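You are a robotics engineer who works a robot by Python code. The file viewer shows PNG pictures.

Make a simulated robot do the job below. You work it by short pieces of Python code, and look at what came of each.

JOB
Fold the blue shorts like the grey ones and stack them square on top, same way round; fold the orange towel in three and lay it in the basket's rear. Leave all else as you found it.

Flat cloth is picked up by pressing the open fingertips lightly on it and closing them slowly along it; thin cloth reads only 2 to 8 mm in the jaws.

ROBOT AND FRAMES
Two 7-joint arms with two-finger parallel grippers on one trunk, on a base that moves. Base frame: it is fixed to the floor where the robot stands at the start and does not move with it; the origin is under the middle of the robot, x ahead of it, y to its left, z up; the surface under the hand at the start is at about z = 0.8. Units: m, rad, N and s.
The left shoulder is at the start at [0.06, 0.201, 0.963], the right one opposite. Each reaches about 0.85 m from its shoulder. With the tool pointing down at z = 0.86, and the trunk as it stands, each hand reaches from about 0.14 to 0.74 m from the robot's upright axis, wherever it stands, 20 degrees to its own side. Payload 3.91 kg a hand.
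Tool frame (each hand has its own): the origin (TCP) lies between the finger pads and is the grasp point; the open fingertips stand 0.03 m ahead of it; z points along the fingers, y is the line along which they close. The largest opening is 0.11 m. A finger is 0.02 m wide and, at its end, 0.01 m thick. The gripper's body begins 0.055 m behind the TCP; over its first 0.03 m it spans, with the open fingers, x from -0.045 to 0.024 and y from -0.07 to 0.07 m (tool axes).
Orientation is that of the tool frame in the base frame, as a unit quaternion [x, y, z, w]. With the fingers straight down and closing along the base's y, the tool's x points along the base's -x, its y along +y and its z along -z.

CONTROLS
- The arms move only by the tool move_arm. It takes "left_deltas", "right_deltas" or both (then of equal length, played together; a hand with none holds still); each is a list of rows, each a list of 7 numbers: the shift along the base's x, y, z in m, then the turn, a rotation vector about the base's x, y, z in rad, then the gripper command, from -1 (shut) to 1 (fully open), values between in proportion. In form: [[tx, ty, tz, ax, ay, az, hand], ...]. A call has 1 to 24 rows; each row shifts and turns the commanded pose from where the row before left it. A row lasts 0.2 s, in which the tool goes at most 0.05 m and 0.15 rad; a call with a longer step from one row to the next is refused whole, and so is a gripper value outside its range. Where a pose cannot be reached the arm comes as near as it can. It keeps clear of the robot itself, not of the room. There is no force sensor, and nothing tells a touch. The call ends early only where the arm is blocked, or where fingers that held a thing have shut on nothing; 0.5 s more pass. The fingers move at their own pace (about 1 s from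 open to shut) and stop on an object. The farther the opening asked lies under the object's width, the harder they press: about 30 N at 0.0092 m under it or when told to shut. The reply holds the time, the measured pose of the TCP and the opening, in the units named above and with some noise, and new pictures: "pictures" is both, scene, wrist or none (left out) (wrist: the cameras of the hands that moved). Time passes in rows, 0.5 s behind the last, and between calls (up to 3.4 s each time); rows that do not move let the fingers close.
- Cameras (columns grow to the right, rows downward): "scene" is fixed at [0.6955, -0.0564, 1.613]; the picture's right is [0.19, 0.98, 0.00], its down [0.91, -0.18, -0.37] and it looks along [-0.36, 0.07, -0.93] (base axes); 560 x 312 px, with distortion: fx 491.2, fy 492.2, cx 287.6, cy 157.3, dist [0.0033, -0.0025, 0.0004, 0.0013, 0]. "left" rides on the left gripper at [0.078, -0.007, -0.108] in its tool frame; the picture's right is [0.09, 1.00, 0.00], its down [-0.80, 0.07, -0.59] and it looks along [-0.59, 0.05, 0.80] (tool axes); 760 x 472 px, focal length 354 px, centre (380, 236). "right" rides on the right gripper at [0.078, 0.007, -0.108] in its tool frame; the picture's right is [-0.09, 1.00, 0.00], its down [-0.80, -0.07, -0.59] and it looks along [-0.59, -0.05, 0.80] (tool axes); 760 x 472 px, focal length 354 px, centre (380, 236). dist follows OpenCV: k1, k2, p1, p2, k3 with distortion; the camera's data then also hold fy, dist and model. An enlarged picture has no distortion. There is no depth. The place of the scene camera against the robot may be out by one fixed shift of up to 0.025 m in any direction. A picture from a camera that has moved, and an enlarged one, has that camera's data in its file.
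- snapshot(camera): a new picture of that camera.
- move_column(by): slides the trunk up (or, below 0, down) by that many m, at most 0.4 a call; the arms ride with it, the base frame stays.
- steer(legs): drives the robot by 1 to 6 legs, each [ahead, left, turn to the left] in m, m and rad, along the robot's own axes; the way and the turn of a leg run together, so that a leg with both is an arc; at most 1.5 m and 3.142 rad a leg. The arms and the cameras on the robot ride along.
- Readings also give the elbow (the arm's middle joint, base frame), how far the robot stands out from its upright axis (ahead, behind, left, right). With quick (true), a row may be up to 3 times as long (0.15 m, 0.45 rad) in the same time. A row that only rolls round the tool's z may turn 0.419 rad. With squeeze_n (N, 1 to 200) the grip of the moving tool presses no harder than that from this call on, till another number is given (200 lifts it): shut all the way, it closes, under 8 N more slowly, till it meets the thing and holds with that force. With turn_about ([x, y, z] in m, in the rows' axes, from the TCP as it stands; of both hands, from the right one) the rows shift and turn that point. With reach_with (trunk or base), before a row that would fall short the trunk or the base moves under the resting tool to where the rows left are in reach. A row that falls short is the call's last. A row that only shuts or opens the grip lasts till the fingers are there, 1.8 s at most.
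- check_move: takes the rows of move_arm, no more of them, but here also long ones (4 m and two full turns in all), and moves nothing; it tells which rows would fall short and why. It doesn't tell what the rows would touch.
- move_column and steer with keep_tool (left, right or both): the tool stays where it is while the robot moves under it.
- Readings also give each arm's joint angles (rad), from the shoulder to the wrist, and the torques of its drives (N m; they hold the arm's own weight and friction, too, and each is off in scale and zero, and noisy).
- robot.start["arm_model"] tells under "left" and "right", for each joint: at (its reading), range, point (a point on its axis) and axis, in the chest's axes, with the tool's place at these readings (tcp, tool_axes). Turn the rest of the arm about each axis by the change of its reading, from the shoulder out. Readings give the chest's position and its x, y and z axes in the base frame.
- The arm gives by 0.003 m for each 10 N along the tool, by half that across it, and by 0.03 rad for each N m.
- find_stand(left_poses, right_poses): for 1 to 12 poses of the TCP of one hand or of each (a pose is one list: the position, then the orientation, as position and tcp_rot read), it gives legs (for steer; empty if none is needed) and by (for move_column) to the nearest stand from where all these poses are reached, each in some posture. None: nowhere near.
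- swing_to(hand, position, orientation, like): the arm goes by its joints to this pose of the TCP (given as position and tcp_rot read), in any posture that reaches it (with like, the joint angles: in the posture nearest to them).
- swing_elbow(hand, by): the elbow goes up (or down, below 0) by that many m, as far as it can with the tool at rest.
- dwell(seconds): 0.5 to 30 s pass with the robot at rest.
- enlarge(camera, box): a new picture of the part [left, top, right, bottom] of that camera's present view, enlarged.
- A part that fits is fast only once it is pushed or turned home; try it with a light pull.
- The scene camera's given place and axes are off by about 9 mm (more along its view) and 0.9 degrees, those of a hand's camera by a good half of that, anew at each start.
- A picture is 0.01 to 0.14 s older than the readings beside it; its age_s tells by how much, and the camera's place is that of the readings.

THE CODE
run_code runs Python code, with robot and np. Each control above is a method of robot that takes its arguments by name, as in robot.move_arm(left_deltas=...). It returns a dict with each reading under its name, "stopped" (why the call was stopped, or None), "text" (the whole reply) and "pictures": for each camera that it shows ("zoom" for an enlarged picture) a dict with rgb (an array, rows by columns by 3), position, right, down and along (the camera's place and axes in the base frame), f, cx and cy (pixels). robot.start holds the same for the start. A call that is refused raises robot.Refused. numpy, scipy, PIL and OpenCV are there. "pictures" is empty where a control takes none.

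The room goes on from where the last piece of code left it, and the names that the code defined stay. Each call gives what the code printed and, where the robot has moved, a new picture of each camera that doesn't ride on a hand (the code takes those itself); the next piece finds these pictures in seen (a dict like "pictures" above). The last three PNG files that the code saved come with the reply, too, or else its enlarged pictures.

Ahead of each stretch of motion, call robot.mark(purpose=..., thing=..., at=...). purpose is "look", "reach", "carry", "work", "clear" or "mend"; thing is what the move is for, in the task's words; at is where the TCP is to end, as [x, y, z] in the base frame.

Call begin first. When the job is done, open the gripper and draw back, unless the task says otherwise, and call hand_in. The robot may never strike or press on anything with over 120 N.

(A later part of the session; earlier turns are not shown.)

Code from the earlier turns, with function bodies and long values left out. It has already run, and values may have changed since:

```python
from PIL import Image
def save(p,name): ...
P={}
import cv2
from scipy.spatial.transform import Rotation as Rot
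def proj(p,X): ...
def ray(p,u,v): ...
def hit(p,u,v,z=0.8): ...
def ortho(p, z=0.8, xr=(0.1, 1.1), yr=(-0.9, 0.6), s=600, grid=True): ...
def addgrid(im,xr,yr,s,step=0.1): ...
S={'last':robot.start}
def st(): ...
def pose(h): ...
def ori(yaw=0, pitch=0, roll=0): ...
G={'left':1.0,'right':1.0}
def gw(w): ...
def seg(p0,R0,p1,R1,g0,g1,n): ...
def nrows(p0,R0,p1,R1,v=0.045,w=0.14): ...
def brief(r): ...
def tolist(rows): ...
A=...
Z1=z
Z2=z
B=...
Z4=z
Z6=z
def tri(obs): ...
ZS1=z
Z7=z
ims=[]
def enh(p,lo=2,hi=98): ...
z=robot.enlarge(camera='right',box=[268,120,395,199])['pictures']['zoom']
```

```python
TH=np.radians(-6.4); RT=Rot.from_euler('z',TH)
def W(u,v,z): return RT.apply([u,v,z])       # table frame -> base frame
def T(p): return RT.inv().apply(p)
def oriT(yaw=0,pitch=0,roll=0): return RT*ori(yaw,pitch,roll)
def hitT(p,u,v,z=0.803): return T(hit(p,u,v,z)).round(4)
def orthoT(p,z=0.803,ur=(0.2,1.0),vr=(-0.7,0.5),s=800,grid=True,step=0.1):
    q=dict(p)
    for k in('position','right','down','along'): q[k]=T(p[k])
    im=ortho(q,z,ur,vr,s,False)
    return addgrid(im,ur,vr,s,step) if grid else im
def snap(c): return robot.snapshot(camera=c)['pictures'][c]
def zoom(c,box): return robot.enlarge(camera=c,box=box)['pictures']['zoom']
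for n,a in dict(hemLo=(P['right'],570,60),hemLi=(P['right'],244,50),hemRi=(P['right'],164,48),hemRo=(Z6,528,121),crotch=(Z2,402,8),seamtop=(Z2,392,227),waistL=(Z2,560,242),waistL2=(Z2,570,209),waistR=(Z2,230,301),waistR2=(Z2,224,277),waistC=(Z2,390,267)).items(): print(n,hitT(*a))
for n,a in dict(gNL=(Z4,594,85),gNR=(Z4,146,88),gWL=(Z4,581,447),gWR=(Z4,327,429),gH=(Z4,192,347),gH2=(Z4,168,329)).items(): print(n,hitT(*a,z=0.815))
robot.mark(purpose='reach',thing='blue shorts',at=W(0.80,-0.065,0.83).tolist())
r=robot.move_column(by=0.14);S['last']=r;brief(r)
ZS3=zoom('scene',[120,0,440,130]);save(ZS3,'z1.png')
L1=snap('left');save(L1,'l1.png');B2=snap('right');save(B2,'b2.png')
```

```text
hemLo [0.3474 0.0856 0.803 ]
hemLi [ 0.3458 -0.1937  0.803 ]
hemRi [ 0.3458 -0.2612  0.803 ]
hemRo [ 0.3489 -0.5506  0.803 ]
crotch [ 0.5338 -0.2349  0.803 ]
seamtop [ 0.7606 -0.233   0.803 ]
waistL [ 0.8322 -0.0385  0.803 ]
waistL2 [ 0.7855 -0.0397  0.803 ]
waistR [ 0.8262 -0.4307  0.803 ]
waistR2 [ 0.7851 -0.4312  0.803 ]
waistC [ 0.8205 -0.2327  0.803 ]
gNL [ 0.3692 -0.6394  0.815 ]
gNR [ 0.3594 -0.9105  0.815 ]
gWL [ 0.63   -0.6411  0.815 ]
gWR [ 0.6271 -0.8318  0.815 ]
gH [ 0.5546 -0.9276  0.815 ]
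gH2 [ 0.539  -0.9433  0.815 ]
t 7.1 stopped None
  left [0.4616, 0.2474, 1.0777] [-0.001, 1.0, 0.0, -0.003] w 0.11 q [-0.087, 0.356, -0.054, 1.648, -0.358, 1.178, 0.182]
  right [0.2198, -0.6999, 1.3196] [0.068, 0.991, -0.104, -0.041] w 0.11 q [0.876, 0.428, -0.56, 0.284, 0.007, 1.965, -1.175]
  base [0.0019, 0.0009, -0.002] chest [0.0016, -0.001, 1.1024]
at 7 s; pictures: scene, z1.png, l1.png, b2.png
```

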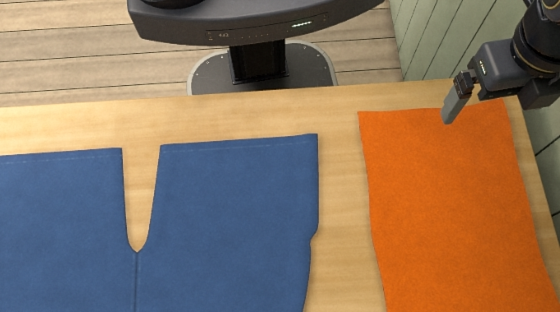

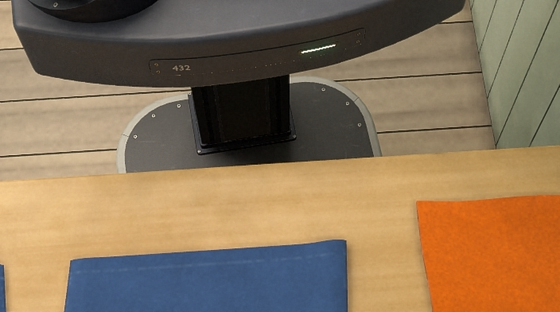

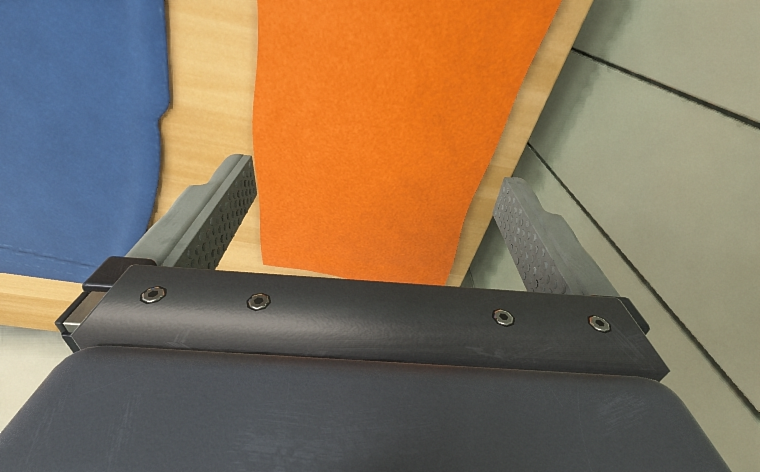

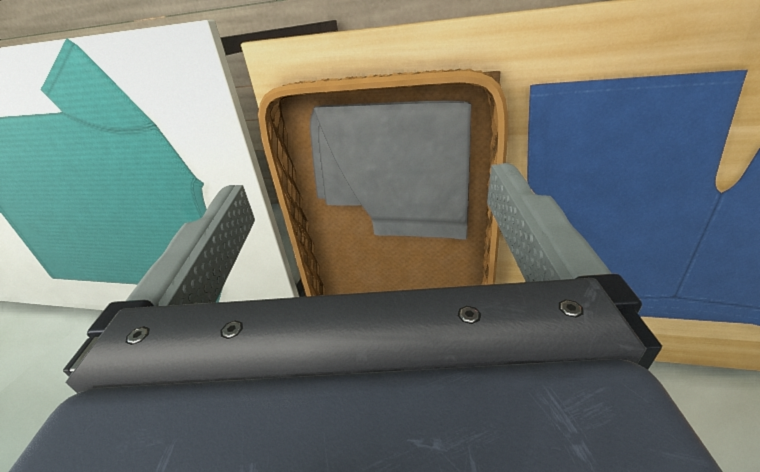

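```python
q=dict(ZS3);q['position']=q['position']-[0,0,0.1394]
print('plate corner low (before raise)',tri([(ZS1,70,142),(q,36,73)]),'led',tri([(ZS1,315,123),(q,319,48)]))
print('column foot',hit(ZS3,200,153,0.28),hit(ZS3,294,140,0.28),'base back',hit(ZS3,310,78,0.28),hit(ZS3,180,94,0.28))
def base():
    x,y,h=st()['robot x, y, heading'];return np.array([x,y,0.]),Rot.from_euler('z',h)
def emu(p,R,b):
    # pose that, for the present base, equals (p,R) for a base at b=(u,v,heading deg in table frame)
    pb=W(b[0],b[1],0);Rb=RT*Rot.from_euler('z',b[2],degrees=True);pc,Rc=base()
    M=Rc*Rb.inv();return pc+M.apply(np.array(p)-pb),M*R
def tipTCP(tip,R): return np.array(tip)-R.apply([0,0,0.03])
def chain(h,wps):
    p,R=pose(h);rows=[]
    for p1,R1 in wps:
        rows+=seg(p,R,p1,R1,1,1,1);p,R=np.array(p1),R1
    return tolist(rows)
Rf=oriT(0,28);Rn=oriT(0,0)
far=(tipTCP(W(0.805,-0.065,0.803),Rf),Rf);near=(W(0.372,0.058,0.83),Rn)
up=lambda a,d:(a[0]+[0,0,d],a[1])
print(robot.check_move(left_deltas=chain('left',[up(near,.06),near]),right_deltas=chain('right',[up(far,.06),far]))['text'])
for b in [(0.0,-0.55,25),(0.05,-0.6,25),(0.08,-0.62,20),(0.08,-0.62,6.3),(0.05,-0.55,20)]:
  for ro in (15,30):
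    Rf2=oriT(0,20,ro);Rn2=oriT(0,0,0)
    f2=emu(tipTCP(W(0.805,-0.385,0.815),Rf2),Rf2,b);n2=emu(W(0.372,-0.505,0.84),Rn2,b)
    print(b,ro,robot.check_move(left_deltas=chain('left',[up(near,.06),near,up(n2,.1),n2]),right_deltas=chain('right',[up(far,.06),far,up(f2,.1),f2]))['text'])
```

```text
plate corner low (before raise) (array([ 0.1268, -0.2176,  0.7243]), [[-0.6, 0.3], [0.7, -0.3]]) led (array([0.1778, 0.0692, 0.7598]), [[0.3, 0.0], [-0.4, -0.0]])
column foot [-0.09177732 -0.07304041  0.28      ] [-0.08614102  0.0954711   0.28      ] base back [-0.20917876  0.14925627  0.28      ] [-0.22028898 -0.09033149  0.28      ]
every row is in reach
(0.0, -0.55, 25) 15 every row is in reach
(0.0, -0.55, 25) 30 every row is in reach
(0.05, -0.6, 25) 15 every row is in reach
(0.05, -0.6, 25) 30 every row is in reach
(0.08, -0.62, 20) 15 every row is in reach
(0.08, -0.62, 20) 30 every row is in reach
(0.08, -0.62, 6.3) 15 right hand would fall short: row 3, 4 (row 3: joint 4 at its end (1 is at the shoulder); short by 0.093 m and 0.07 rad; no clear posture reaches the last pose from here; it does with the base 0.1 m ahead and 0.0 to the left; with reach_with the robot looks for a place from which the rows are in reach)
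(0.08, -0.62, 6.3) 30 right hand would fall short: row 3, 4 (row 3: joint 4 at its end (1 is at the shoulder); short by 0.01 m and 0.017 rad; no clear posture reaches the last pose from here; it does with the base 0.1 m ahead and 0.0 to the left; with reach_with the robot looks for a place from which the rows are in reach)
(0.05, -0.55, 20) 15 every row is in reach
(0.05, -0.55, 20) 30 every row is in reach
at 7 s; pictures: scene
```

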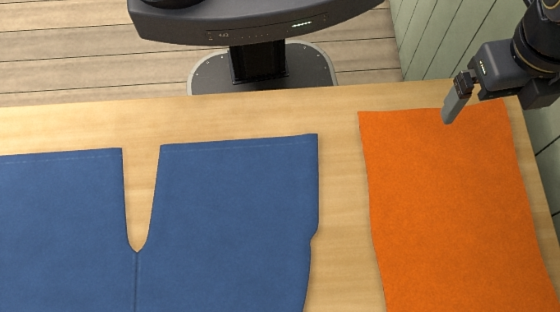

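```python
from scipy.spatial.transform import Slerp
from scipy.interpolate import CubicSpline, PchipInterpolator
def path_rows(h,wps,n,g1=None,ease=True,start=None):
    """smooth path through wps [(p,R),...] in n rows; grip goes to g1 on the way"""
    p,R=start if start else pose(h)
    ps=np.array([p]+[w[0] for w in wps],float);Rs=Rot.concatenate([R]+[w[1] for w in wps])
    d=np.maximum(np.linalg.norm(np.diff(ps,axis=0),axis=1),np.array([(Rs[i+1]*Rs[i].inv()).magnitude() for i in range(len(wps))])/3)+1e-6
    s=np.r_[0,np.cumsum(d)];s/=s[-1]
    f=PchipInterpolator(s,ps);sl=Slerp(s,Rs)
    w=np.ones(n)
    if ease and n>=5: w[0]=w[-1]=0.5;w[-2]=0.8
    t=np.clip(np.r_[0,np.cumsum(w)]/w.sum(),0,1);pp=f(t);RR=sl(t)
    g0=G[h];g1=g0 if g1 is None else g1
    return [[*(pp[i+1]-pp[i]),*(RR[i+1]*RR[i].inv()).as_rotvec(),g0+(g1-g0)*min(1,(i+1)/max(1,n-2))] for i in range(n)]
def okrows(rows): 
    a=np.array(rows);return np.linalg.norm(a[:,:3],axis=1).max()<=0.049 and np.linalg.norm(a[:,3:6],axis=1).max()<=0.147
def plan(left=None,right=None,gl=None,gr=None,nmin=2):
    for n in range(nmin,25):
        kw={}
        if left: kw['left_deltas']=tolist(path_rows('left',left,n,gl))
        if right: kw['right_deltas']=tolist(path_rows('right',right,n,gr))
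        if all(okrows(v) for v in kw.values()): return kw
    raise ValueError('too long')
def run(kw,check=True,**o):
    if check:
        t=robot.check_move(**kw)['text']
        if 'short' in t: print('NOT RUN:',t);return None
    r=robot.move_arm(**kw,**o);S['last']=r
    for k,v in kw.items(): G[k.split('_')[0]]=v[-1][6]
    show(r);return r
def show(r):
    print('t',r.get('time_s'),'stopped',r['stopped'],'base',r['robot x, y, heading'],'chestz',r['chest position'][2])
    for h in('left','right'):
        p=np.array(r[h+'_position']);R=Rot.from_quat(r[h+'_tcp_rot'])
        print(' ',h,'tcpT',T(p).round(4),'tipT',T(p+R.apply([0,0,.03])).round(4),'w',r[h+'_gripper_width'],'elbT',T(r[h+'_elbow']).round(3),'\n     q',r[h+'_joint angles'],'tau',r[h+'_joint torques'])
robot.mark(purpose='reach',thing='blue shorts: left hem corner and left waist corner',at=far[0].tolist())
kw=plan(left=[up(near,.055)],right=[(W(0.62,-0.25,1.05),oriT(0,20)),up(far,.055)],gl=gw(0.06),gr=gw(0.06))
print(len(kw['left_deltas']))
r=run(kw)
if r:
    L2=snap('left');save(L2,'l.png');R2=snap('right');save(R2,'r.png')
```

```text
20
t 12.1 stopped None base [0.0019, 0.0009, -0.002] chestz 1.1025
  left tcpT [0.3709 0.0587 0.8856] tipT [0.3709 0.0587 0.8556] w 0.0601 elbT [0.258 0.182 1.357] 
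     q [-0.55, 0.855, -0.065, 1.962, -0.508, 0.553, 0.853] tau [-4.47, -12.65, -0.14, -2.42, -0.04, -0.23, 0.04]
  right tcpT [ 0.7903 -0.0643  0.8852] tipT [ 0.8042 -0.0644  0.8586] w 0.0601 elbT [ 0.406 -0.132  1.174] 
     q [-0.147, 1.398, -0.279, 0.557, -0.236, 0.761, 0.319] tau [-6.81, -20.43, -0.38, -6.68, -0.24, -0.57, -0.01]
at 12 s; pictures: scene, l.png, r.png
```

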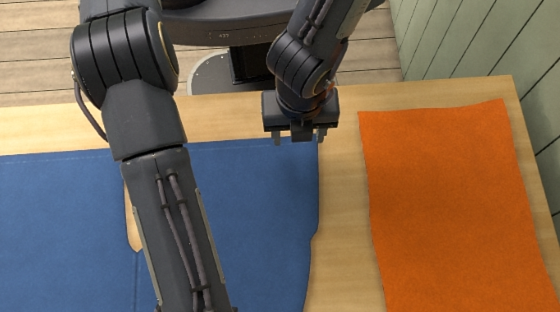

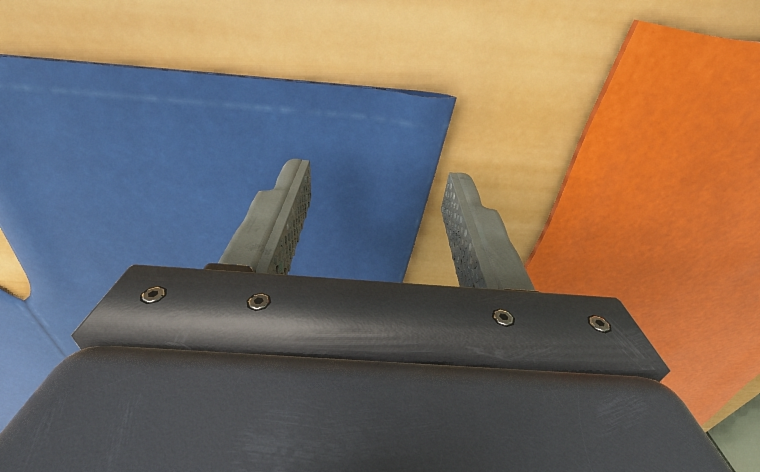

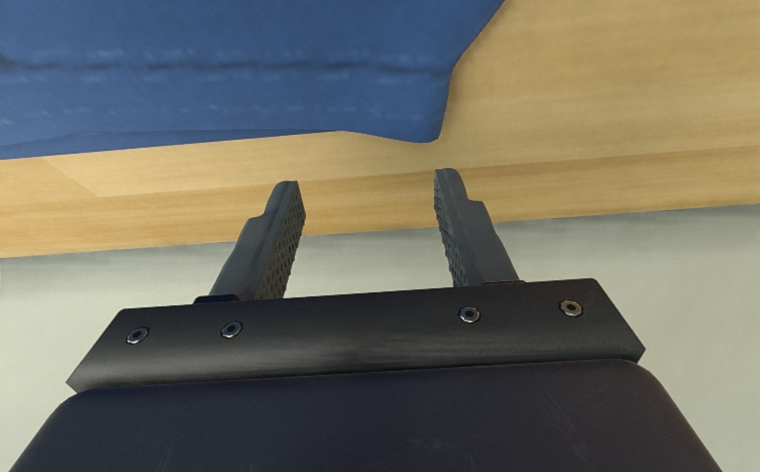

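```python
def tool2base(h,x): 
    p,R=pose(h);return p+R.apply(x)
for h,p in(('left',L2),('right',R2)):
    w=st()[h+'_gripper_width']/2
    print(h,[proj(p,tool2base(h,[x,y,0.03]))[0].round(1).tolist() for y in(-w,w) for x in(0.01,-0.01)])
print('hem corner',hitT(L2,456,97),tri([(L2,456,97),(P['right'],570,60)]))
print('towel corner',hitT(L2,636,20),tri([(L2,636,20),(P['right'],680,7)]))
print('crotch',hitT(L2,27,299),tri([(L2,27,299),(Z2,402,8),(B2,722,191)]))
print('waist',hitT(R2,436,141),hitT(R2,452,68),tri([(R2,436,141),(Z2,560,242)]),tri([(R2,452,68),(Z2,570,209)]))
print('hemRo',tri([(Z6,528,121),(B2,530,85)]),'hemRi',tri([(B2,746,70),(P['right'],164,48)]))
print('edge near', hitT(L2,440,150),hitT(L2,422,215))
ZL=zoom('left',[270,70,510,220]);save(ZL,'zl.png');ZR=zoom('right',[260,50,520,212]);save(ZR,'zr.png')
```

```text
left [[310.6, 164.2], [311.8, 204.3], [449.9, 175.3], [441.1, 213.9]]
right [[310.5, 177.3], [319.3, 215.8], [450.5, 165.9], [449.2, 206.1]]
hem corner [0.3418 0.0965 0.803 ] (array([0.3637, 0.0669, 0.7584]), [[0.2, 1.4], [-0.1, -1.0]])
towel corner [0.3008 0.1724 0.803 ] (array([0.3363, 0.2187, 0.6707]), [[-2.9, 5.5], [2.1, -4.0]])
crotch [ 0.5195 -0.2039  0.803 ] (array([ 0.5125, -0.2884,  0.7836]), [[-0.2, -0.8], [0.1, -0.5], [-0.0, 0.6]])
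waist [ 0.8389 -0.0323  0.803 ] [ 0.7887 -0.028   0.803 ] (array([ 0.8328, -0.1261,  0.7971]), [[-1.6, -4.6], [1.1, 2.1]]) (array([ 0.8027, -0.1125,  0.7758]), [[0.2, -1.7], [-0.1, 0.7]])
hemRo (array([ 0.2792, -0.5901,  0.8266]), [[-1.5, 1.0], [0.3, -0.2]]) hemRi (array([ 0.3173, -0.306 ,  0.7894]), [[0.4, -1.1], [0.4, 1.8]])
edge near [0.3714 0.0936 0.803 ] [0.4162 0.0902 0.803 ]
at 12 s; pictures: zl.png, zr.png
```

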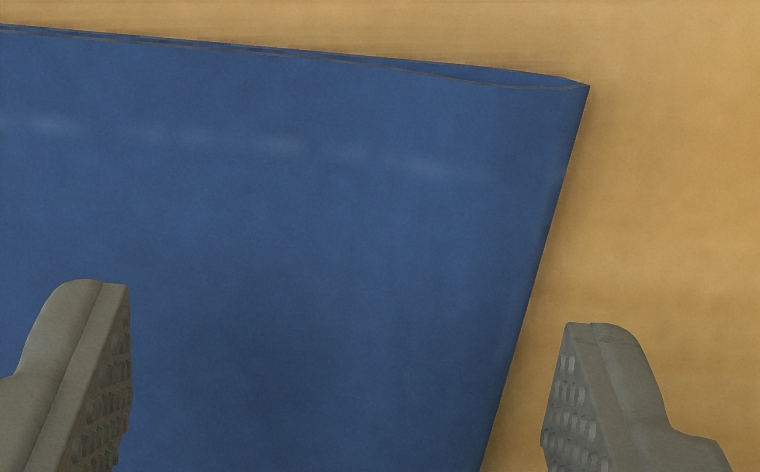

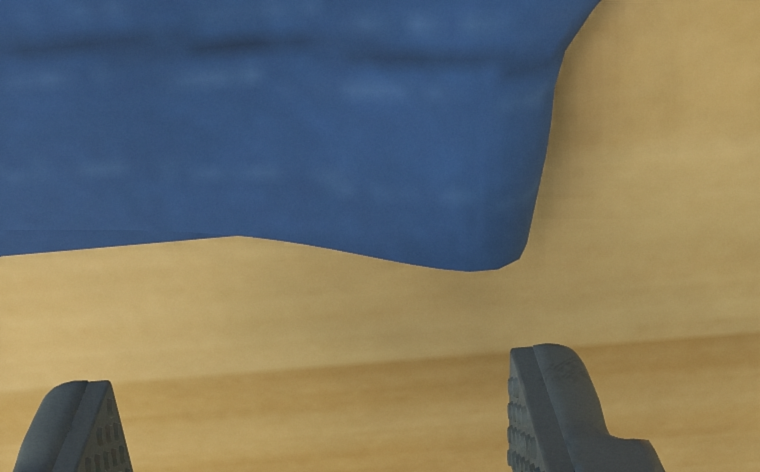

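```python
from scipy.optimize import least_squares
SC0=P['scene']
def corr(p,x):
    """apply mount correction x=(shift in cam axes, rotvec in cam axes)"""
    M=np.stack([p['right'],p['down'],p['along']],1);q=dict(p)
    q['position']=p['position']+M@x[:3];M2=M@Rot.from_rotvec(x[3:]).as_matrix()
    q['right'],q['down'],q['along']=M2.T;return q
PR,PL=P['right'],P['left']
OBS={ # name: (height above table or None, [(cam,pic,u,v,sigma)])
'hemLo':(0.004,[('r',PR,570,60,1),('l',ZL,590,85,2),('s',ZS1,347,240,1.5)]),
'hemLi':(0.003,[('r',PR,244,50,1),('s',ZS1,70,260,1.5)]),
'hemRi':(0.003,[('r',PR,164,48,1),('s',SC0,122,148,1),('r',B2,746,70,1)]),
'hemRo':(0.003,[('r',Z6,528,121,2),('r',B2,530,85,1)]),
'crotch':(0.003,[('r',Z2,402,8,2),('s',SC0,137,252,1),('r',B2,722,191,1.5),('l',L2,27,299,2.5)]),
'seam':(0.004,[('r',Z2,392,227,2),('r',B,714,353,1.5),('r',B2,677,296,1.5)]),
'towNR':(0.002,[('r',PR,680,7,1),('s',ZS1,416,201,1.5),('l',L2,636,20,1)]),
'waistL':(None,[('r',Z2,560,242,2),('r',R2,436,141,2),('l',PL,45,380,3)]),
'patch':(0.0,[('r',R2,100,197,2),('r',Z2,347,302,2)]),
'gWL':(None,[('r',Z1,696,326,2),('r',Z4,581,447,2),('r',B2,466.5,239,1)]),
'gWR':(None,[('r',Z1,452,377,2),('r',Z4,327,429,2),('r',B2,374,234,1)]),
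'gH':(None,[('r',Z1,258,321,2),('r',Z4,192,347,2),('r',B2,326,204.5,1)]),
'gH2':(None,[('r',Z1,219,308,2),('r',Z4,168,329,2)]),
'gNL':(None,[('r',Z4,594,85,2),('r',B2,471,103,1)]),
'gNR':(None,[('r',Z4,146,88,2),('r',B2,316,108,1)]),
'tabNR':(0.0,[('r',Z7,215,128,2),('r',B2,241,42,1)]),
'notchL':(None,[('r',PR,487,236,2),('s',SC0,312,238,1.5),('l',PL,72,178,3),('l',L1,162,119,2)]),
'towFR':(0.002,[('l',L1,263,264,1),('r',A,757,66,2)]),
}
# fingertips: inner tip corners nearest to the camera (tool x=+a, y=+-w/2, z=0.03)
def tipobs(h,p,r,uvs):
    pp=np.array(r[h+'_position']);R=Rot.from_quat(r[h+'_tcp_rot']);return (h[0],p,pp,R,r[h+'_gripper_width']/2,uvs)
TIPS=[tipobs('left',ZL,st(),[(127,285),(568,323)]),tipobs('right',ZR,st(),[(108,381),(511,349)])]
def fit():
    names=list(OBS);X0=np.array([tri([(p,u,v) for c,p,u,v,s in OBS[n][1]])[0] if OBS[n][0] is None else hit(*OBS[n][1][0][1:4],0.79) for n in names])
    def res(x):
        cam={'l':x[0:6],'r':x[6:12],'s':x[12:18]};zt=x[18];a=x[19];X=x[20:].reshape(-1,3);o=[]
        for n,Xi in zip(names,X):
            hh,ob=OBS[n]
            if hh is not None:o.append([(Xi[2]-zt-hh)/0.0015])
            for c,p,u,v,s in ob:o.append((proj(corr(p,cam[c]),Xi)[0]-[u,v])/s)
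        for c,p,pp,R,w,uvs in TIPS:
            for y,uv in zip((-w,w),uvs):o.append((proj(corr(p,cam[c]),pp+R.apply([a,y,0.03]))[0]-uv)/6)
        o+= [x[0:3]/0.003,x[3:6]/0.006,x[6:9]/0.003,x[9:12]/0.006,x[12:15]/0.015,x[15:18]/0.012,[(a-0.009)/0.002]]
        return np.concatenate(o)
    s=least_squares(res,np.r_[np.zeros(18),0.79,0.009,X0.ravel()],loss='soft_l1',f_scale=1.5,x_scale=0.01)
    x=s.x;C=np.linalg.inv(s.jac.T@s.jac)
    print('cost',s.cost,'table z',x[18],'+-',np.sqrt(C[18,18]),'a',x[19]);print('l',x[0:6].round(4),'\nr',x[6:12].round(4),'\ns',x[12:18].round(4))
    for n,Xi in zip(names,x[20:].reshape(-1,3)):
        cam={'l':x[0:6],'r':x[6:12],'s':x[12:18]}
        print(n,T(Xi).round(4),[np.round(proj(corr(p,cam[c]),Xi)[0]-[u,v],1).tolist() for c,p,u,v,s in OBS[n][1]])
    return {'left':x[0:6],'right':x[6:12],'scene':x[12:18]},x[18]
CAL,ZT=fit()
```

```text
cost 16.23546952078985 table z 0.7941807575642441 +- 0.002174415157438581 a 0.009666411631137515
l [ 0.0011  0.0011  0.0002 -0.005  -0.0054 -0.0056] 
r [ 0.004  -0.0011 -0.003  -0.0003  0.0136  0.0014] 
s [-0.0046  0.0098 -0.0009  0.0012 -0.0021 -0.0049]
hemLo [0.3449 0.098  0.7985] [[-0.1, 0.1], [0.2, -0.2], [-0.4, 0.4]]
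hemLi [ 0.3449 -0.1875  0.797 ] [[-0.0, 0.1], [0.0, -0.3]]
hemRi [ 0.3456 -0.2563  0.7965] [[-0.1, 0.4], [-0.4, -0.0], [0.3, -0.5]]
hemRo [ 0.3482 -0.5379  0.7972] [[-0.1, -0.6], [0.2, 0.8]]
crotch [ 0.5351 -0.22    0.7965] [[0.4, -0.9], [0.8, 0.1], [-0.7, 1.5], [-2.4, 0.8]]
seam [ 0.7641 -0.2169  0.798 ] [[-0.4, -1.1], [0.7, 0.6], [-0.7, 0.6]]
towNR [0.303  0.1763 0.7961] [[-0.0, -0.5], [0.4, -0.7], [-0.1, 0.3]]
waistL [ 0.8197 -0.0284  0.8173] [[0.9, -0.4], [-0.9, -0.3], [1.6, 3.2]]
patch [ 0.8772 -0.2684  0.795 ] [[0.5, -1.2], [-1.0, 0.5]]
gWL [ 0.6336 -0.6279  0.8095] [[-0.1, -0.3], [0.3, -0.1], [-0.2, 0.3]]
gWR [ 0.6336 -0.8227  0.8039] [[-0.3, -0.3], [-0.1, -1.1], [0.2, 1.4]]
gH [ 0.5612 -0.9211  0.8019] [[-0.2, -0.0], [0.2, -0.8], [-0.0, 0.6]]
gH2 [ 0.5463 -0.9378  0.8017] [[0.1, -0.2], [-0.1, 0.3]]
gNL [ 0.358  -0.6285  0.8466] [[0.3, -0.0], [-0.2, 0.0]]
gNR [ 0.355  -0.8905  0.8286] [[0.4, 0.5], [-0.3, -0.4]]
tabNR [ 0.2473 -1.0192  0.7941] [[-0.8, -1.3], [0.6, 1.1]]
notchL [0.5343 0.068  0.7957] [[2.8, -4.4], [-1.0, 0.9], [-0.2, 0.8], [-0.8, 1.3]]
towFR [0.7252 0.1814 0.7968] [[0.3, -0.5], [-0.7, 1.3]]
at 12 s; pictures: none, as the robot has not moved
```

```python
def snap(c): return corr(robot.snapshot(camera=c)['pictures'][c],CAL[c])
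def zoom(c,box): return corr(robot.enlarge(camera=c,box=box)['pictures']['zoom'],CAL[c])
def hitT(p,u,v,z=0.797): return T(hit(p,u,v,z)).round(4)
c=corr(ZR,CAL['right']);print([hitT(c,u,v,0.803) for u,v in[(520,260),(545,160),(565,52),(238,237)]])
c=corr(L2,CAL['left']);print([hitT(c,u,v) for u,v in[(456,97),(440,150),(422,215)]])
near=(tipTCP(W(0.368,0.070,0.793),Rn),Rn);far=(tipTCP(W(0.802,-0.051,0.798),Rf),Rf)
robot.mark(purpose='reach',thing='blue shorts: left hem corner and left waist corner',at=near[0].tolist())
kw=plan(left=[up(near,.03),near],right=[up(far,.03),far],nmin=6)
r=run(kw)
L3=snap('left');save(L3,'l.png');R3=snap('right');save(R3,'r.png')
```

```text
[array([ 0.8355, -0.0238,  0.803 ]), array([ 0.8091, -0.0214,  0.803 ]), array([ 0.7864, -0.0205,  0.803 ]), array([ 0.8222, -0.0798,  0.803 ])]
[array([0.3454, 0.0978, 0.797 ]), array([0.376 , 0.0949, 0.797 ]), array([0.4226, 0.0915, 0.797 ])]
t 13.8 stopped None base [0.0018, 0.001, -0.002] chestz 1.1031
  left tcpT [0.368  0.0704 0.8312] tipT [0.368  0.0698 0.8012] w 0.0597 elbT [0.29  0.167 1.324] 
     q [-0.515, 0.995, -0.124, 1.962, -0.553, 0.382, 0.859] tau [-2.9, -6.78, -0.96, -0.84, -0.18, -0.72, 0.06]
  right tcpT [ 0.7875 -0.0511  0.8333] tipT [ 0.802  -0.0512  0.807 ] w 0.0601 elbT [ 0.41  -0.12   1.137] 
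     q [-0.134, 1.513, -0.298, 0.508, -0.246, 0.681, 0.363] tau [-4.35, -12.08, -0.31, -2.66, 0.16, 0.32, 0.15]
at 14 s; pictures: scene, l.png, r.png
```

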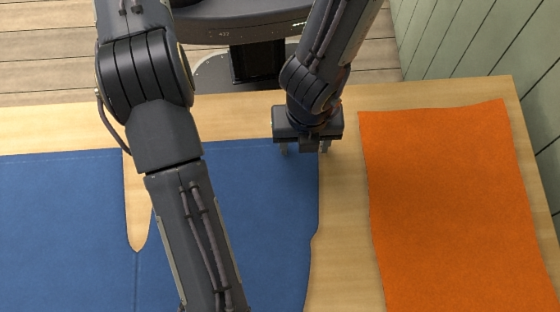

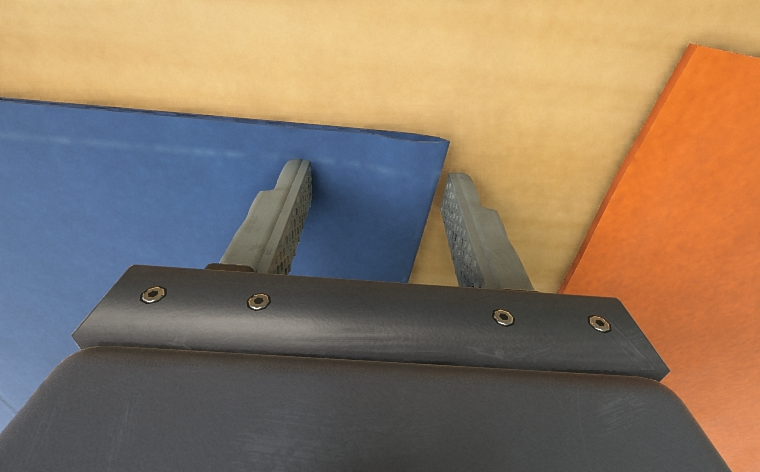

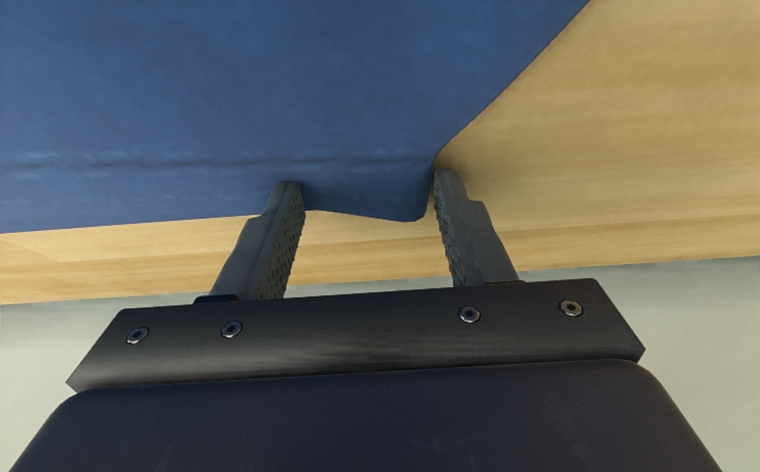

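```python
robot.mark(purpose='reach',thing='blue shorts: pinch both corners',at=pose('left')[0].tolist())
g=G['left']
r=run(dict(left_deltas=[[0,0,0.003,0,0,0,g]],right_deltas=[[0,0,0.001,0,0,0,g]]),check=False)
```

```text
t 14.3 stopped None base [0.0018, 0.0009, -0.002] chestz 1.1024
  left tcpT [0.368  0.0707 0.8313] tipT [0.3681 0.0701 0.8013] w 0.0601 elbT [0.289 0.168 1.324] 
     q [-0.513, 0.991, -0.122, 1.965, -0.553, 0.384, 0.855] tau [-3.37, -8.59, -1.69, -1.18, -0.12, -0.16, 0.07]
  right tcpT [ 0.7877 -0.051   0.8332] tipT [ 0.8021 -0.0512  0.8069] w 0.0601 elbT [ 0.41  -0.12   1.136] 
     q [-0.136, 1.515, -0.302, 0.504, -0.248, 0.688, 0.367] tau [-4.31, -12.69, -0.33, -2.29, 0.22, 0.03, 0.13]
at 14 s; pictures: scene
```

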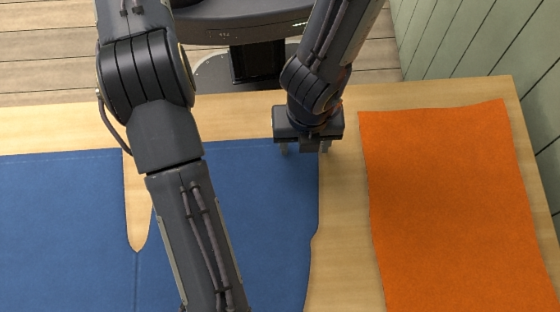

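```python
def close_rows(w0,n=8): return [[0,0,0,0,0,0,gw(w0*(1-(i+1)/n))] for i in range(n)]
r=run(dict(left_deltas=close_rows(0.06),right_deltas=close_rows(0.06)),check=False)
save(zoom('left',[200,60,560,284]),'l.png');save(zoom('right',[200,60,560,284]),'r.png')
```

```text
t 18.1 stopped None base [0.0019, 0.0009, -0.002] chestz 1.1026
  left tcpT [0.3692 0.0688 0.8318] tipT [0.3694 0.0686 0.8018] w 0.0051 elbT [0.289 0.163 1.325] 
     q [-0.529, 0.995, -0.131, 1.958, -0.55, 0.389, 0.866] tau [-2.09, -7.98, -2.65, 0.26, -0.27, 0.16, 0.04]
  right tcpT [ 0.7887 -0.0533  0.8337] tipT [ 0.803  -0.0534  0.8073] w 0.0082 elbT [ 0.411 -0.122  1.135] 
     q [-0.131, 1.517, -0.295, 0.494, -0.243, 0.696, 0.358] tau [-5.2, -11.69, 0.61, -2.85, 0.36, -0.06, 0.02]
at 18 s; pictures: scene, l.png, r.png
```

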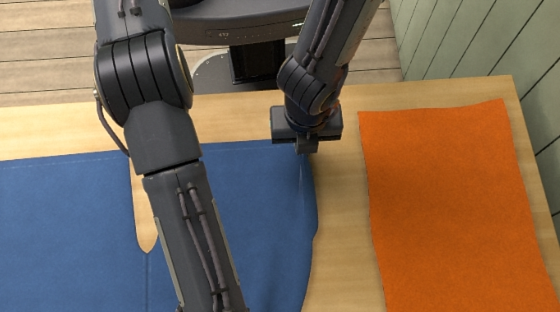

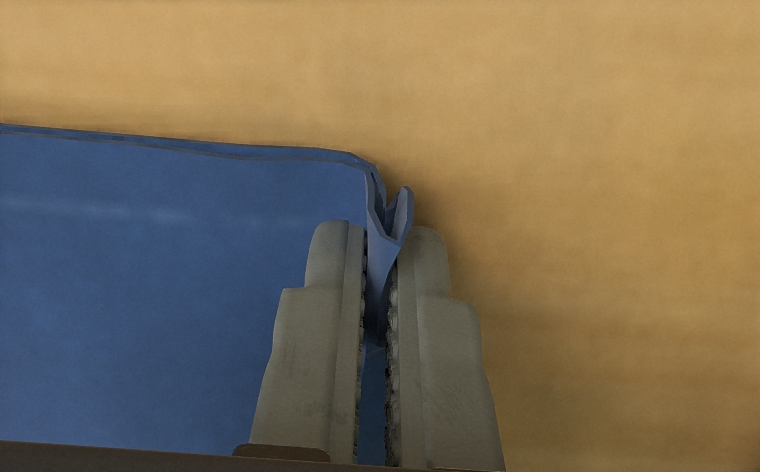

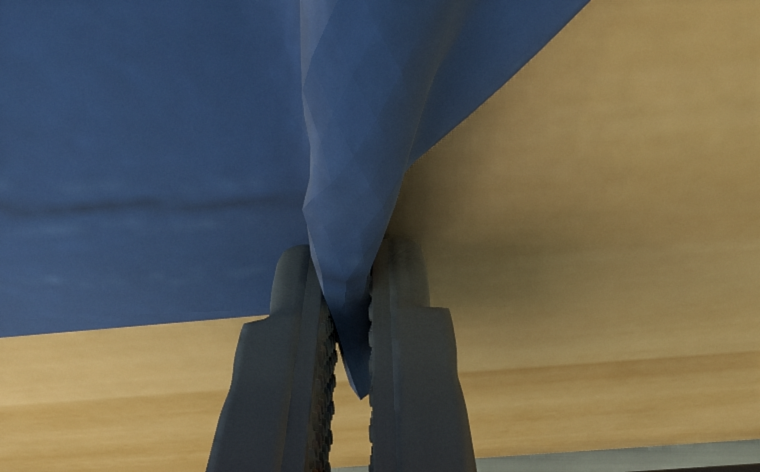

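```python
S1=snap('scene');print('crotch',hitT(S1,146,253),'hem R in',hitT(S1,131,150))
CMD={'left':(near[0]+[0,0,.003],near[1]),'right':(far[0]+[0,0,.001],far[1])}
def plan(left=None,right=None,gl=None,gr=None,nmin=2,cmd=False,ease=True):
    for n in range(nmin,25):
        kw={}
        if left: kw['left_deltas']=tolist(path_rows('left',left,n,gl,ease,CMD['left'] if cmd else None))
        if right: kw['right_deltas']=tolist(path_rows('right',right,n,gr,ease,CMD['right'] if cmd else None))
        if all(okrows(v) for v in kw.values()): return kw
    raise ValueError('too long')
def tp(u,v,z,yaw=0,pitch=0,roll=0):
    R=oriT(yaw,pitch,roll);return (tipTCP(W(u,v,z),R),R)
VC=-0.197
Lw=[tp(0.368,VC+0.252,0.86,-3,0,-3),tp(0.368,VC+0.225,0.915,-6,0,-6),tp(0.37,VC+0.19,0.965,-10,0,-8)]
Rw=[tp(0.802,VC+0.137,0.83,-2,28),tp(0.80,VC+0.124,0.853,-4,28,2),tp(0.798,VC+0.105,0.877,-8,28,6)]
robot.mark(purpose='work',thing='blue shorts: fold the left half over the right',at=Lw[-1][0].tolist())
r=run(plan(left=Lw,right=Rw,nmin=9,cmd=True))
save(snap('left'),'l.png');save(snap('right'),'r.png')
```

```text
crotch [ 0.5378 -0.2062  0.797 ] hem R in [ 0.351  -0.2388  0.797 ]
t 20.3 stopped None base [0.0019, 0.0009, -0.002] chestz 1.1035
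  left tcpT [ 0.3707 -0.0024  0.9954] tipT [ 0.3701 -0.0064  0.9657] w 0.0035 elbT [0.22  0.224 1.387] 
     q [-0.496, 0.67, 0.202, 1.848, -0.377, 0.833, 0.668] tau [-3.86, -11.64, 0.95, -3.61, 0.12, -0.22, -0.08]
  right tcpT [ 0.7836 -0.094   0.9038] tipT [ 0.7979 -0.0929  0.8775] w 0.0066 elbT [ 0.401 -0.156  1.208] 
     q [-0.113, 1.276, -0.258, 0.723, -0.199, 0.67, 0.356] tau [-6.76, -19.38, -0.23, -7.36, -0.19, -0.69, -0.01]
at 21 s; pictures: scene, l.png, r.png
```

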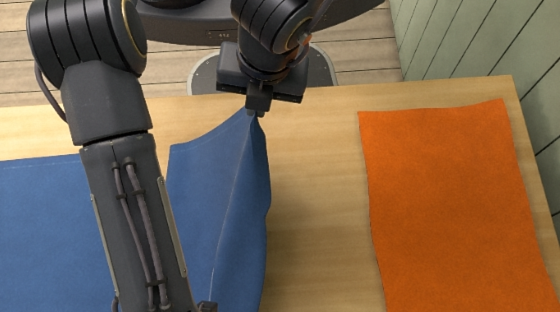

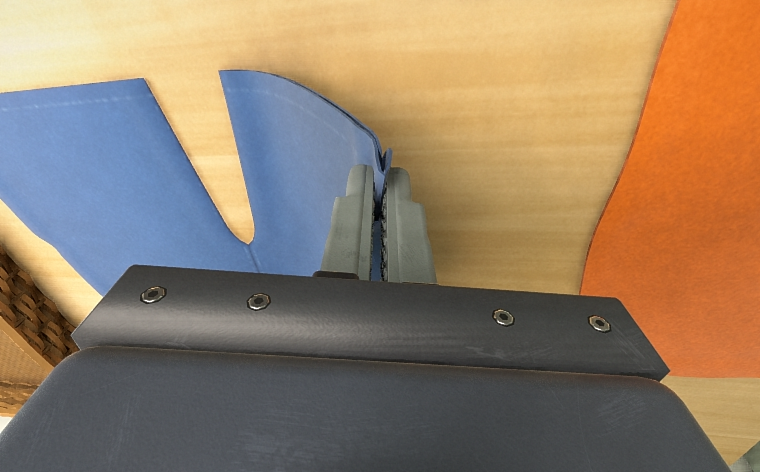

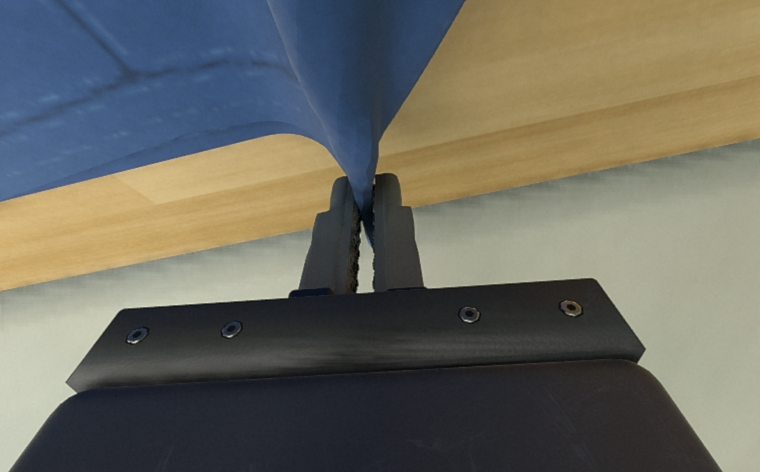

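```python
L4=snap('left');R4=snap('right')
print('crotch',hitT(L4,248,243),'hemRi',hitT(L4,144,78),'hemLi',hitT(L4,219,71),'seamtop',hitT(R4,130,77),'notchR',hitT(L4,52,244))
def baseT():
    x,y,h=st()['robot x, y, heading'];p=T([x,y,0]);return np.array([p[0],p[1],np.degrees(h-TH)])
def leg_to(b):
    c=baseT();th=np.radians(b[2]-c[2]);d=Rot.from_euler('z',-c[2],degrees=True).apply([b[0]-c[0],b[1]-c[1],0])[:2]
    if abs(th)<1e-4: return [float(d[0]),float(d[1]),0.0],d
    V=np.array([[np.sin(th),-(1-np.cos(th))],[1-np.cos(th),np.sin(th)]])/th
    a=np.linalg.solve(V,d);return [float(a[0]),float(a[1]),float(th)],d
def rot_about(b,c,deg):
    d=Rot.from_euler('z',deg,degrees=True).apply([b[0]-c[0],b[1]-c[1],0]);return np.array([c[0]+d[0],c[1]+d[1],b[2]+deg])
b0=baseT();CEN=(1.36,-0.205)
b1=rot_about(b0,CEN,11.5);b2=rot_about(b0,CEN,23);print(b0,b1,b2,leg_to(b1))
for b in(11.5,23): print(rot_about([0.370,-0.0064,0],CEN,b),rot_about([0.798,-0.093,0],CEN,b))
robot.mark(purpose='work',thing='blue shorts: fold the left half over the right',at=W(0.35,-0.205,0.995).tolist())
r=robot.steer(legs=[leg_to(b1)[0]]);S['last']=r;show(r);print(baseT())
save(snap('left'),'l.png');save(snap('right'),'r.png')
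```

```text
crotch [ 0.5352 -0.2039  0.797 ] hemRi [ 0.3494 -0.2452  0.797 ] hemLi [ 0.3477 -0.1702  0.797 ] seamtop [ 0.7709 -0.2009  0.797 ] notchR [ 0.5444 -0.4907  0.797 ]
[1.78783701e-03 1.10618210e-03 6.28540844e+00] [-1.20366164e-02 -2.73815414e-01  1.77854084e+01] [ 2.92270108e-02 -5.45974030e-01  2.92854084e+01] ([-0.07096522722038048, -0.26644291988752006, 0.2007128639793479], array([-0.04384009, -0.27175549]))
[ 0.35028007 -0.20776121 11.5       ] [ 0.78695311 -0.20729321 11.5       ]
[ 0.37110099 -0.40901155 23.        ] [ 0.79891439 -0.32149435 23.        ]
t 23.2 stopped None base [-0.0456, -0.2778, 0.214] chestz 1.1035
  left tcpT [ 0.3509 -0.2032  0.9956] tipT [ 0.3512 -0.2075  0.9659] w 0.0035 elbT [ 0.157 -0.012  1.387] 
     q [-0.49, 0.668, 0.206, 1.848, -0.374, 0.833, 0.661] tau [-4.03, -11.56, 1.11, -4.15, 0.16, -0.12, 0.04]
  right tcpT [ 0.7734 -0.2071  0.9037] tipT [ 0.7872 -0.203   0.8774] w 0.0066 elbT [ 0.412 -0.347  1.209] 
     q [-0.115, 1.276, -0.26, 0.724, -0.199, 0.67, 0.358] tau [-6.62, -19.92, -0.01, -6.79, -0.17, -0.74, -0.04]
[-1.43497477e-02 -2.81151711e-01  1.86612968e+01]
at 23 s; pictures: scene, l.png, r.png
```

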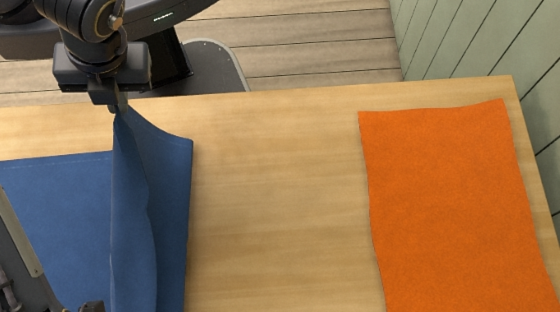

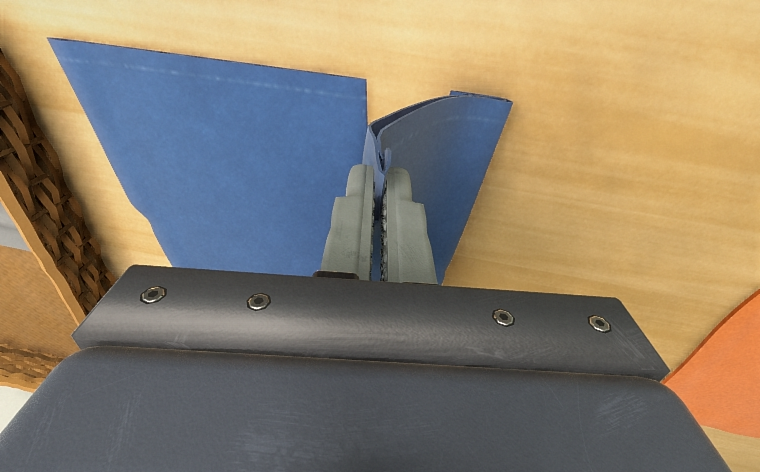

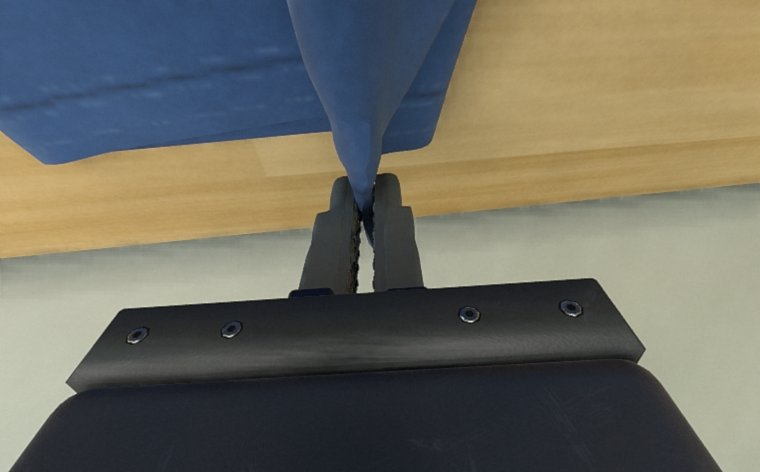

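```python
L5=snap('left');R5=snap('right')
print('hemRo',hitT(L5,47,38),'hemRi',hitT(L5,366,79),'hemLi',hitT(L5,451,91),'roll',hitT(L5,512,101),'waistR',hitT(R5,47,164,0.805),hitT(R5,0,131),'roll',hitT(R5,430,146,0.805))
b1=baseT();b2=rot_about(b1,(1.34,-0.205),11.7);print(b2,rot_about([0.351,-0.2075,0],(1.34,-0.205),11.7),rot_about([0.787,-0.203,0],(1.34,-0.205),11.7))
robot.mark(purpose='work',thing='blue shorts: fold the left half over the right',at=W(0.372,-0.41,0.995).tolist())
r=robot.steer(legs=[leg_to(b2)[0]]);S['last']=r;show(r);print(baseT())
save(snap('left'),'l.png');save(snap('right'),'r.png')
```

```text
hemRo [ 0.3597 -0.5308  0.797 ] hemRi [ 0.3491 -0.2443  0.797 ] hemLi [ 0.3474 -0.1737  0.797 ] roll [ 0.3472 -0.124   0.797 ] waistR [ 0.8346 -0.3883  0.805 ] [ 0.8139 -0.3993  0.797 ] roll [ 0.8449 -0.1486  0.805 ]
[ 2.92324330e-02 -5.54214415e-01  3.03612968e+01] [ 0.37205561 -0.40800469 11.7       ] [ 0.79808421 -0.31518293 11.7       ]
t 25.6 stopped None base [-0.0282, -0.548, 0.415] chestz 1.1035
  left tcpT [ 0.3724 -0.4025  0.9956] tipT [ 0.3735 -0.4066  0.9659] w 0.0035 elbT [ 0.143 -0.255  1.387] 
     q [-0.49, 0.668, 0.206, 1.848, -0.374, 0.833, 0.661] tau [-4.17, -11.37, 1.26, -3.96, 0.19, -0.1, 0.07]
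  right tcpT [ 0.7867 -0.3196  0.9037] tipT [ 0.7994 -0.3128  0.8774] w 0.0066 elbT [ 0.462 -0.531  1.209] 
     q [-0.115, 1.276, -0.26, 0.724, -0.199, 0.67, 0.358] tau [-6.64, -19.84, -0.17, -6.95, -0.2, -0.74, -0.04]
[ 0.03306072 -0.54772824 30.1777485 ]
at 26 s; pictures: scene, l.png, r.png
```

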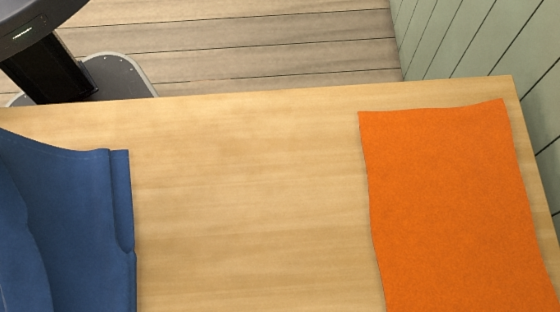

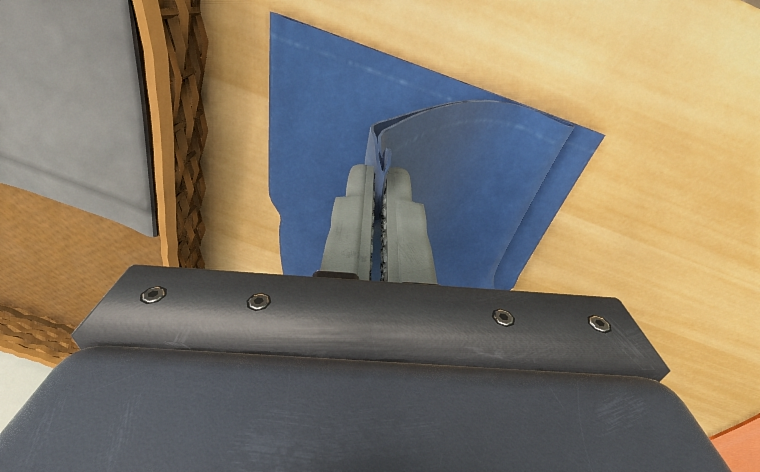

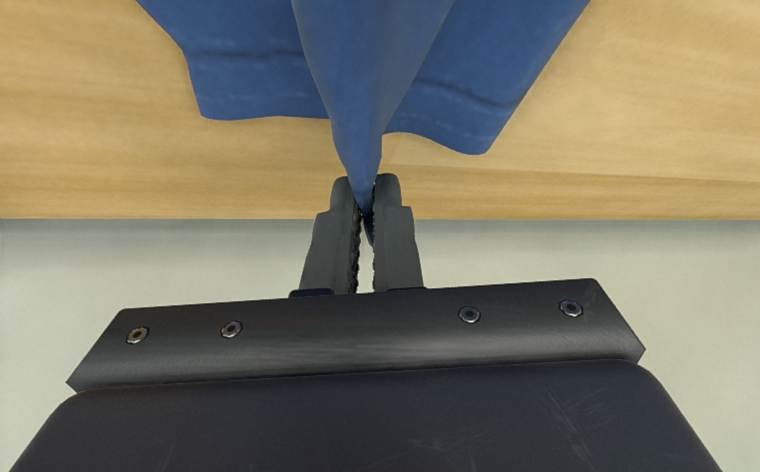

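```python
L6=snap('left');R6=snap('right')
print('hemRo',hitT(L6,271,12),'hemRi',hitT(L6,605,135),'hemLi',hitT(L6,575,126,0.802),'notch',hitT(L6,269,195),hitT(L6,280,215))
print('waistR',hitT(R6,203,117,0.805),hitT(R6,183,51,0.80),'roll',hitT(R6,484,153,0.81),hitT(R6,587,0,0.805))
print('grey WL',hitT(L6,153,236,0.815))
Image.fromarray(orthoT(L6,0.799,(0.25,0.9),(-0.75,-0.05),1100,step=0.05)).save('o1.png')
Image.fromarray(orthoT(R6,0.802,(0.6,1.0),(-0.55,-0.05),1600,step=0.05)).save('o2.png')
save(zoom('left',[0,0,300,280]),'z.png')
```

```text
hemRo [ 0.3593 -0.5279  0.797 ] hemRi [ 0.3496 -0.2437  0.797 ] hemLi [ 0.351  -0.2718  0.802 ] notch [ 0.5265 -0.5067  0.797 ] [ 0.5471 -0.4912  0.797 ]
waistR [ 0.8339 -0.3909  0.805 ] [ 0.7969 -0.3941  0.8   ] roll [ 0.8421 -0.2071  0.81  ] [ 0.7371 -0.2105  0.805 ]
grey WL [ 0.6276 -0.6264  0.815 ]
at 26 s; pictures: o1.png, o2.png, z.png
```

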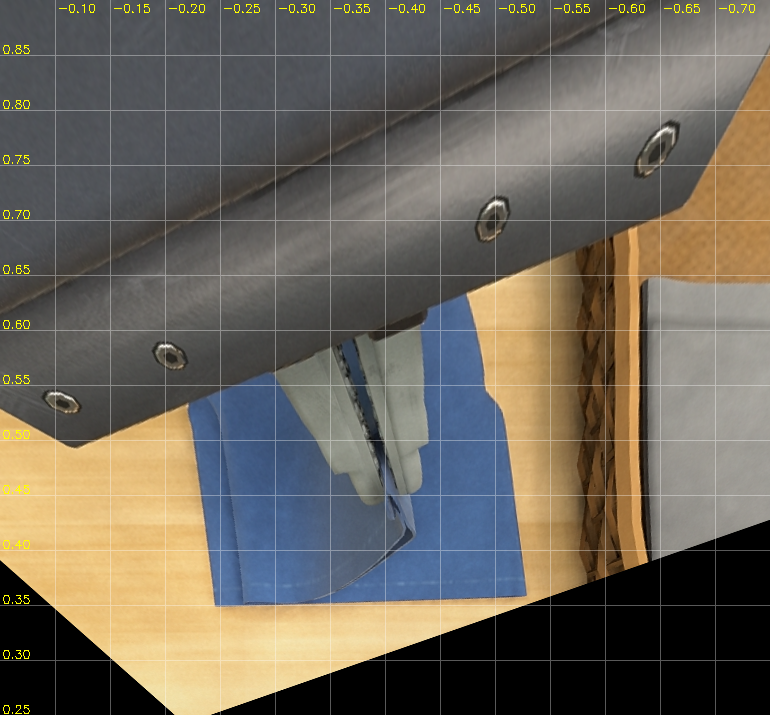

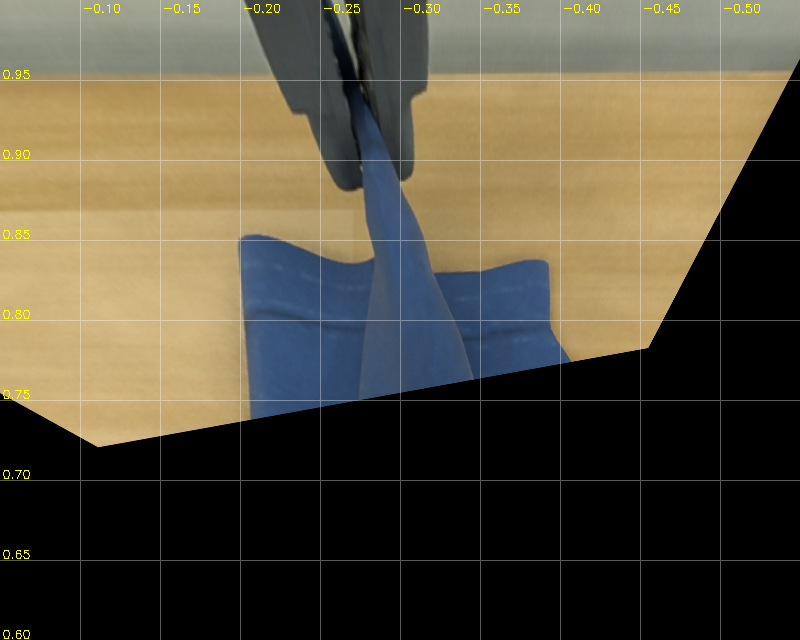

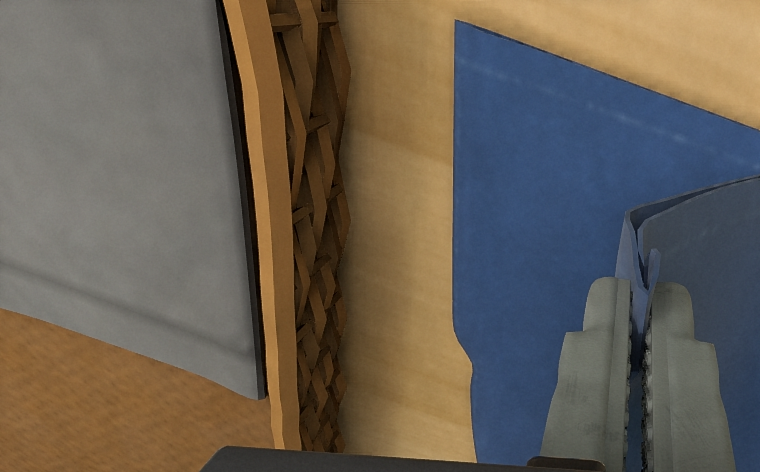

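```python
Lw=[tp(0.377,-0.44,0.91,10,0,0),tp(0.380,-0.465,0.855,5,0,8),tp(0.381,-0.476,0.815,2,0,14)]
Rw=[tp(0.801,-0.322,0.858,10,26,14),tp(0.802,-0.331,0.838,4,24,22),tp(0.803,-0.338,0.822,0,22,28)]
robot.mark(purpose='work',thing='blue shorts: lay the left half on the right',at=Lw[-1][0].tolist())
r=run(plan(left=Lw,right=Rw,nmin=9))
save(snap('left'),'l.png');save(snap('right'),'r.png')
```

```text
t 28.5 stopped None base [-0.0282, -0.5478, 0.415] chestz 1.1035
  left tcpT [ 0.3813 -0.4831  0.844 ] tipT [ 0.3811 -0.4758  0.8149] w 0.0035 elbT [ 0.247 -0.417  1.301] 
     q [-0.913, 1.211, -0.009, 1.642, -0.623, 0.784, 0.951] tau [-3.31, -15.7, -0.63, -2.54, -0.14, 0.14, -0.06]
  right tcpT [ 0.7933 -0.3519  0.8466] tipT [ 0.8031 -0.3378  0.822 ] w 0.0062 elbT [ 0.502 -0.602  1.175] 
     q [0.155, 1.288, 0.033, 0.806, -0.016, 0.497, 0.183] tau [-6.86, -19.03, 1.43, -6.09, 0.08, -0.57, 0.07]
at 29 s; pictures: scene, l.png, r.png
```

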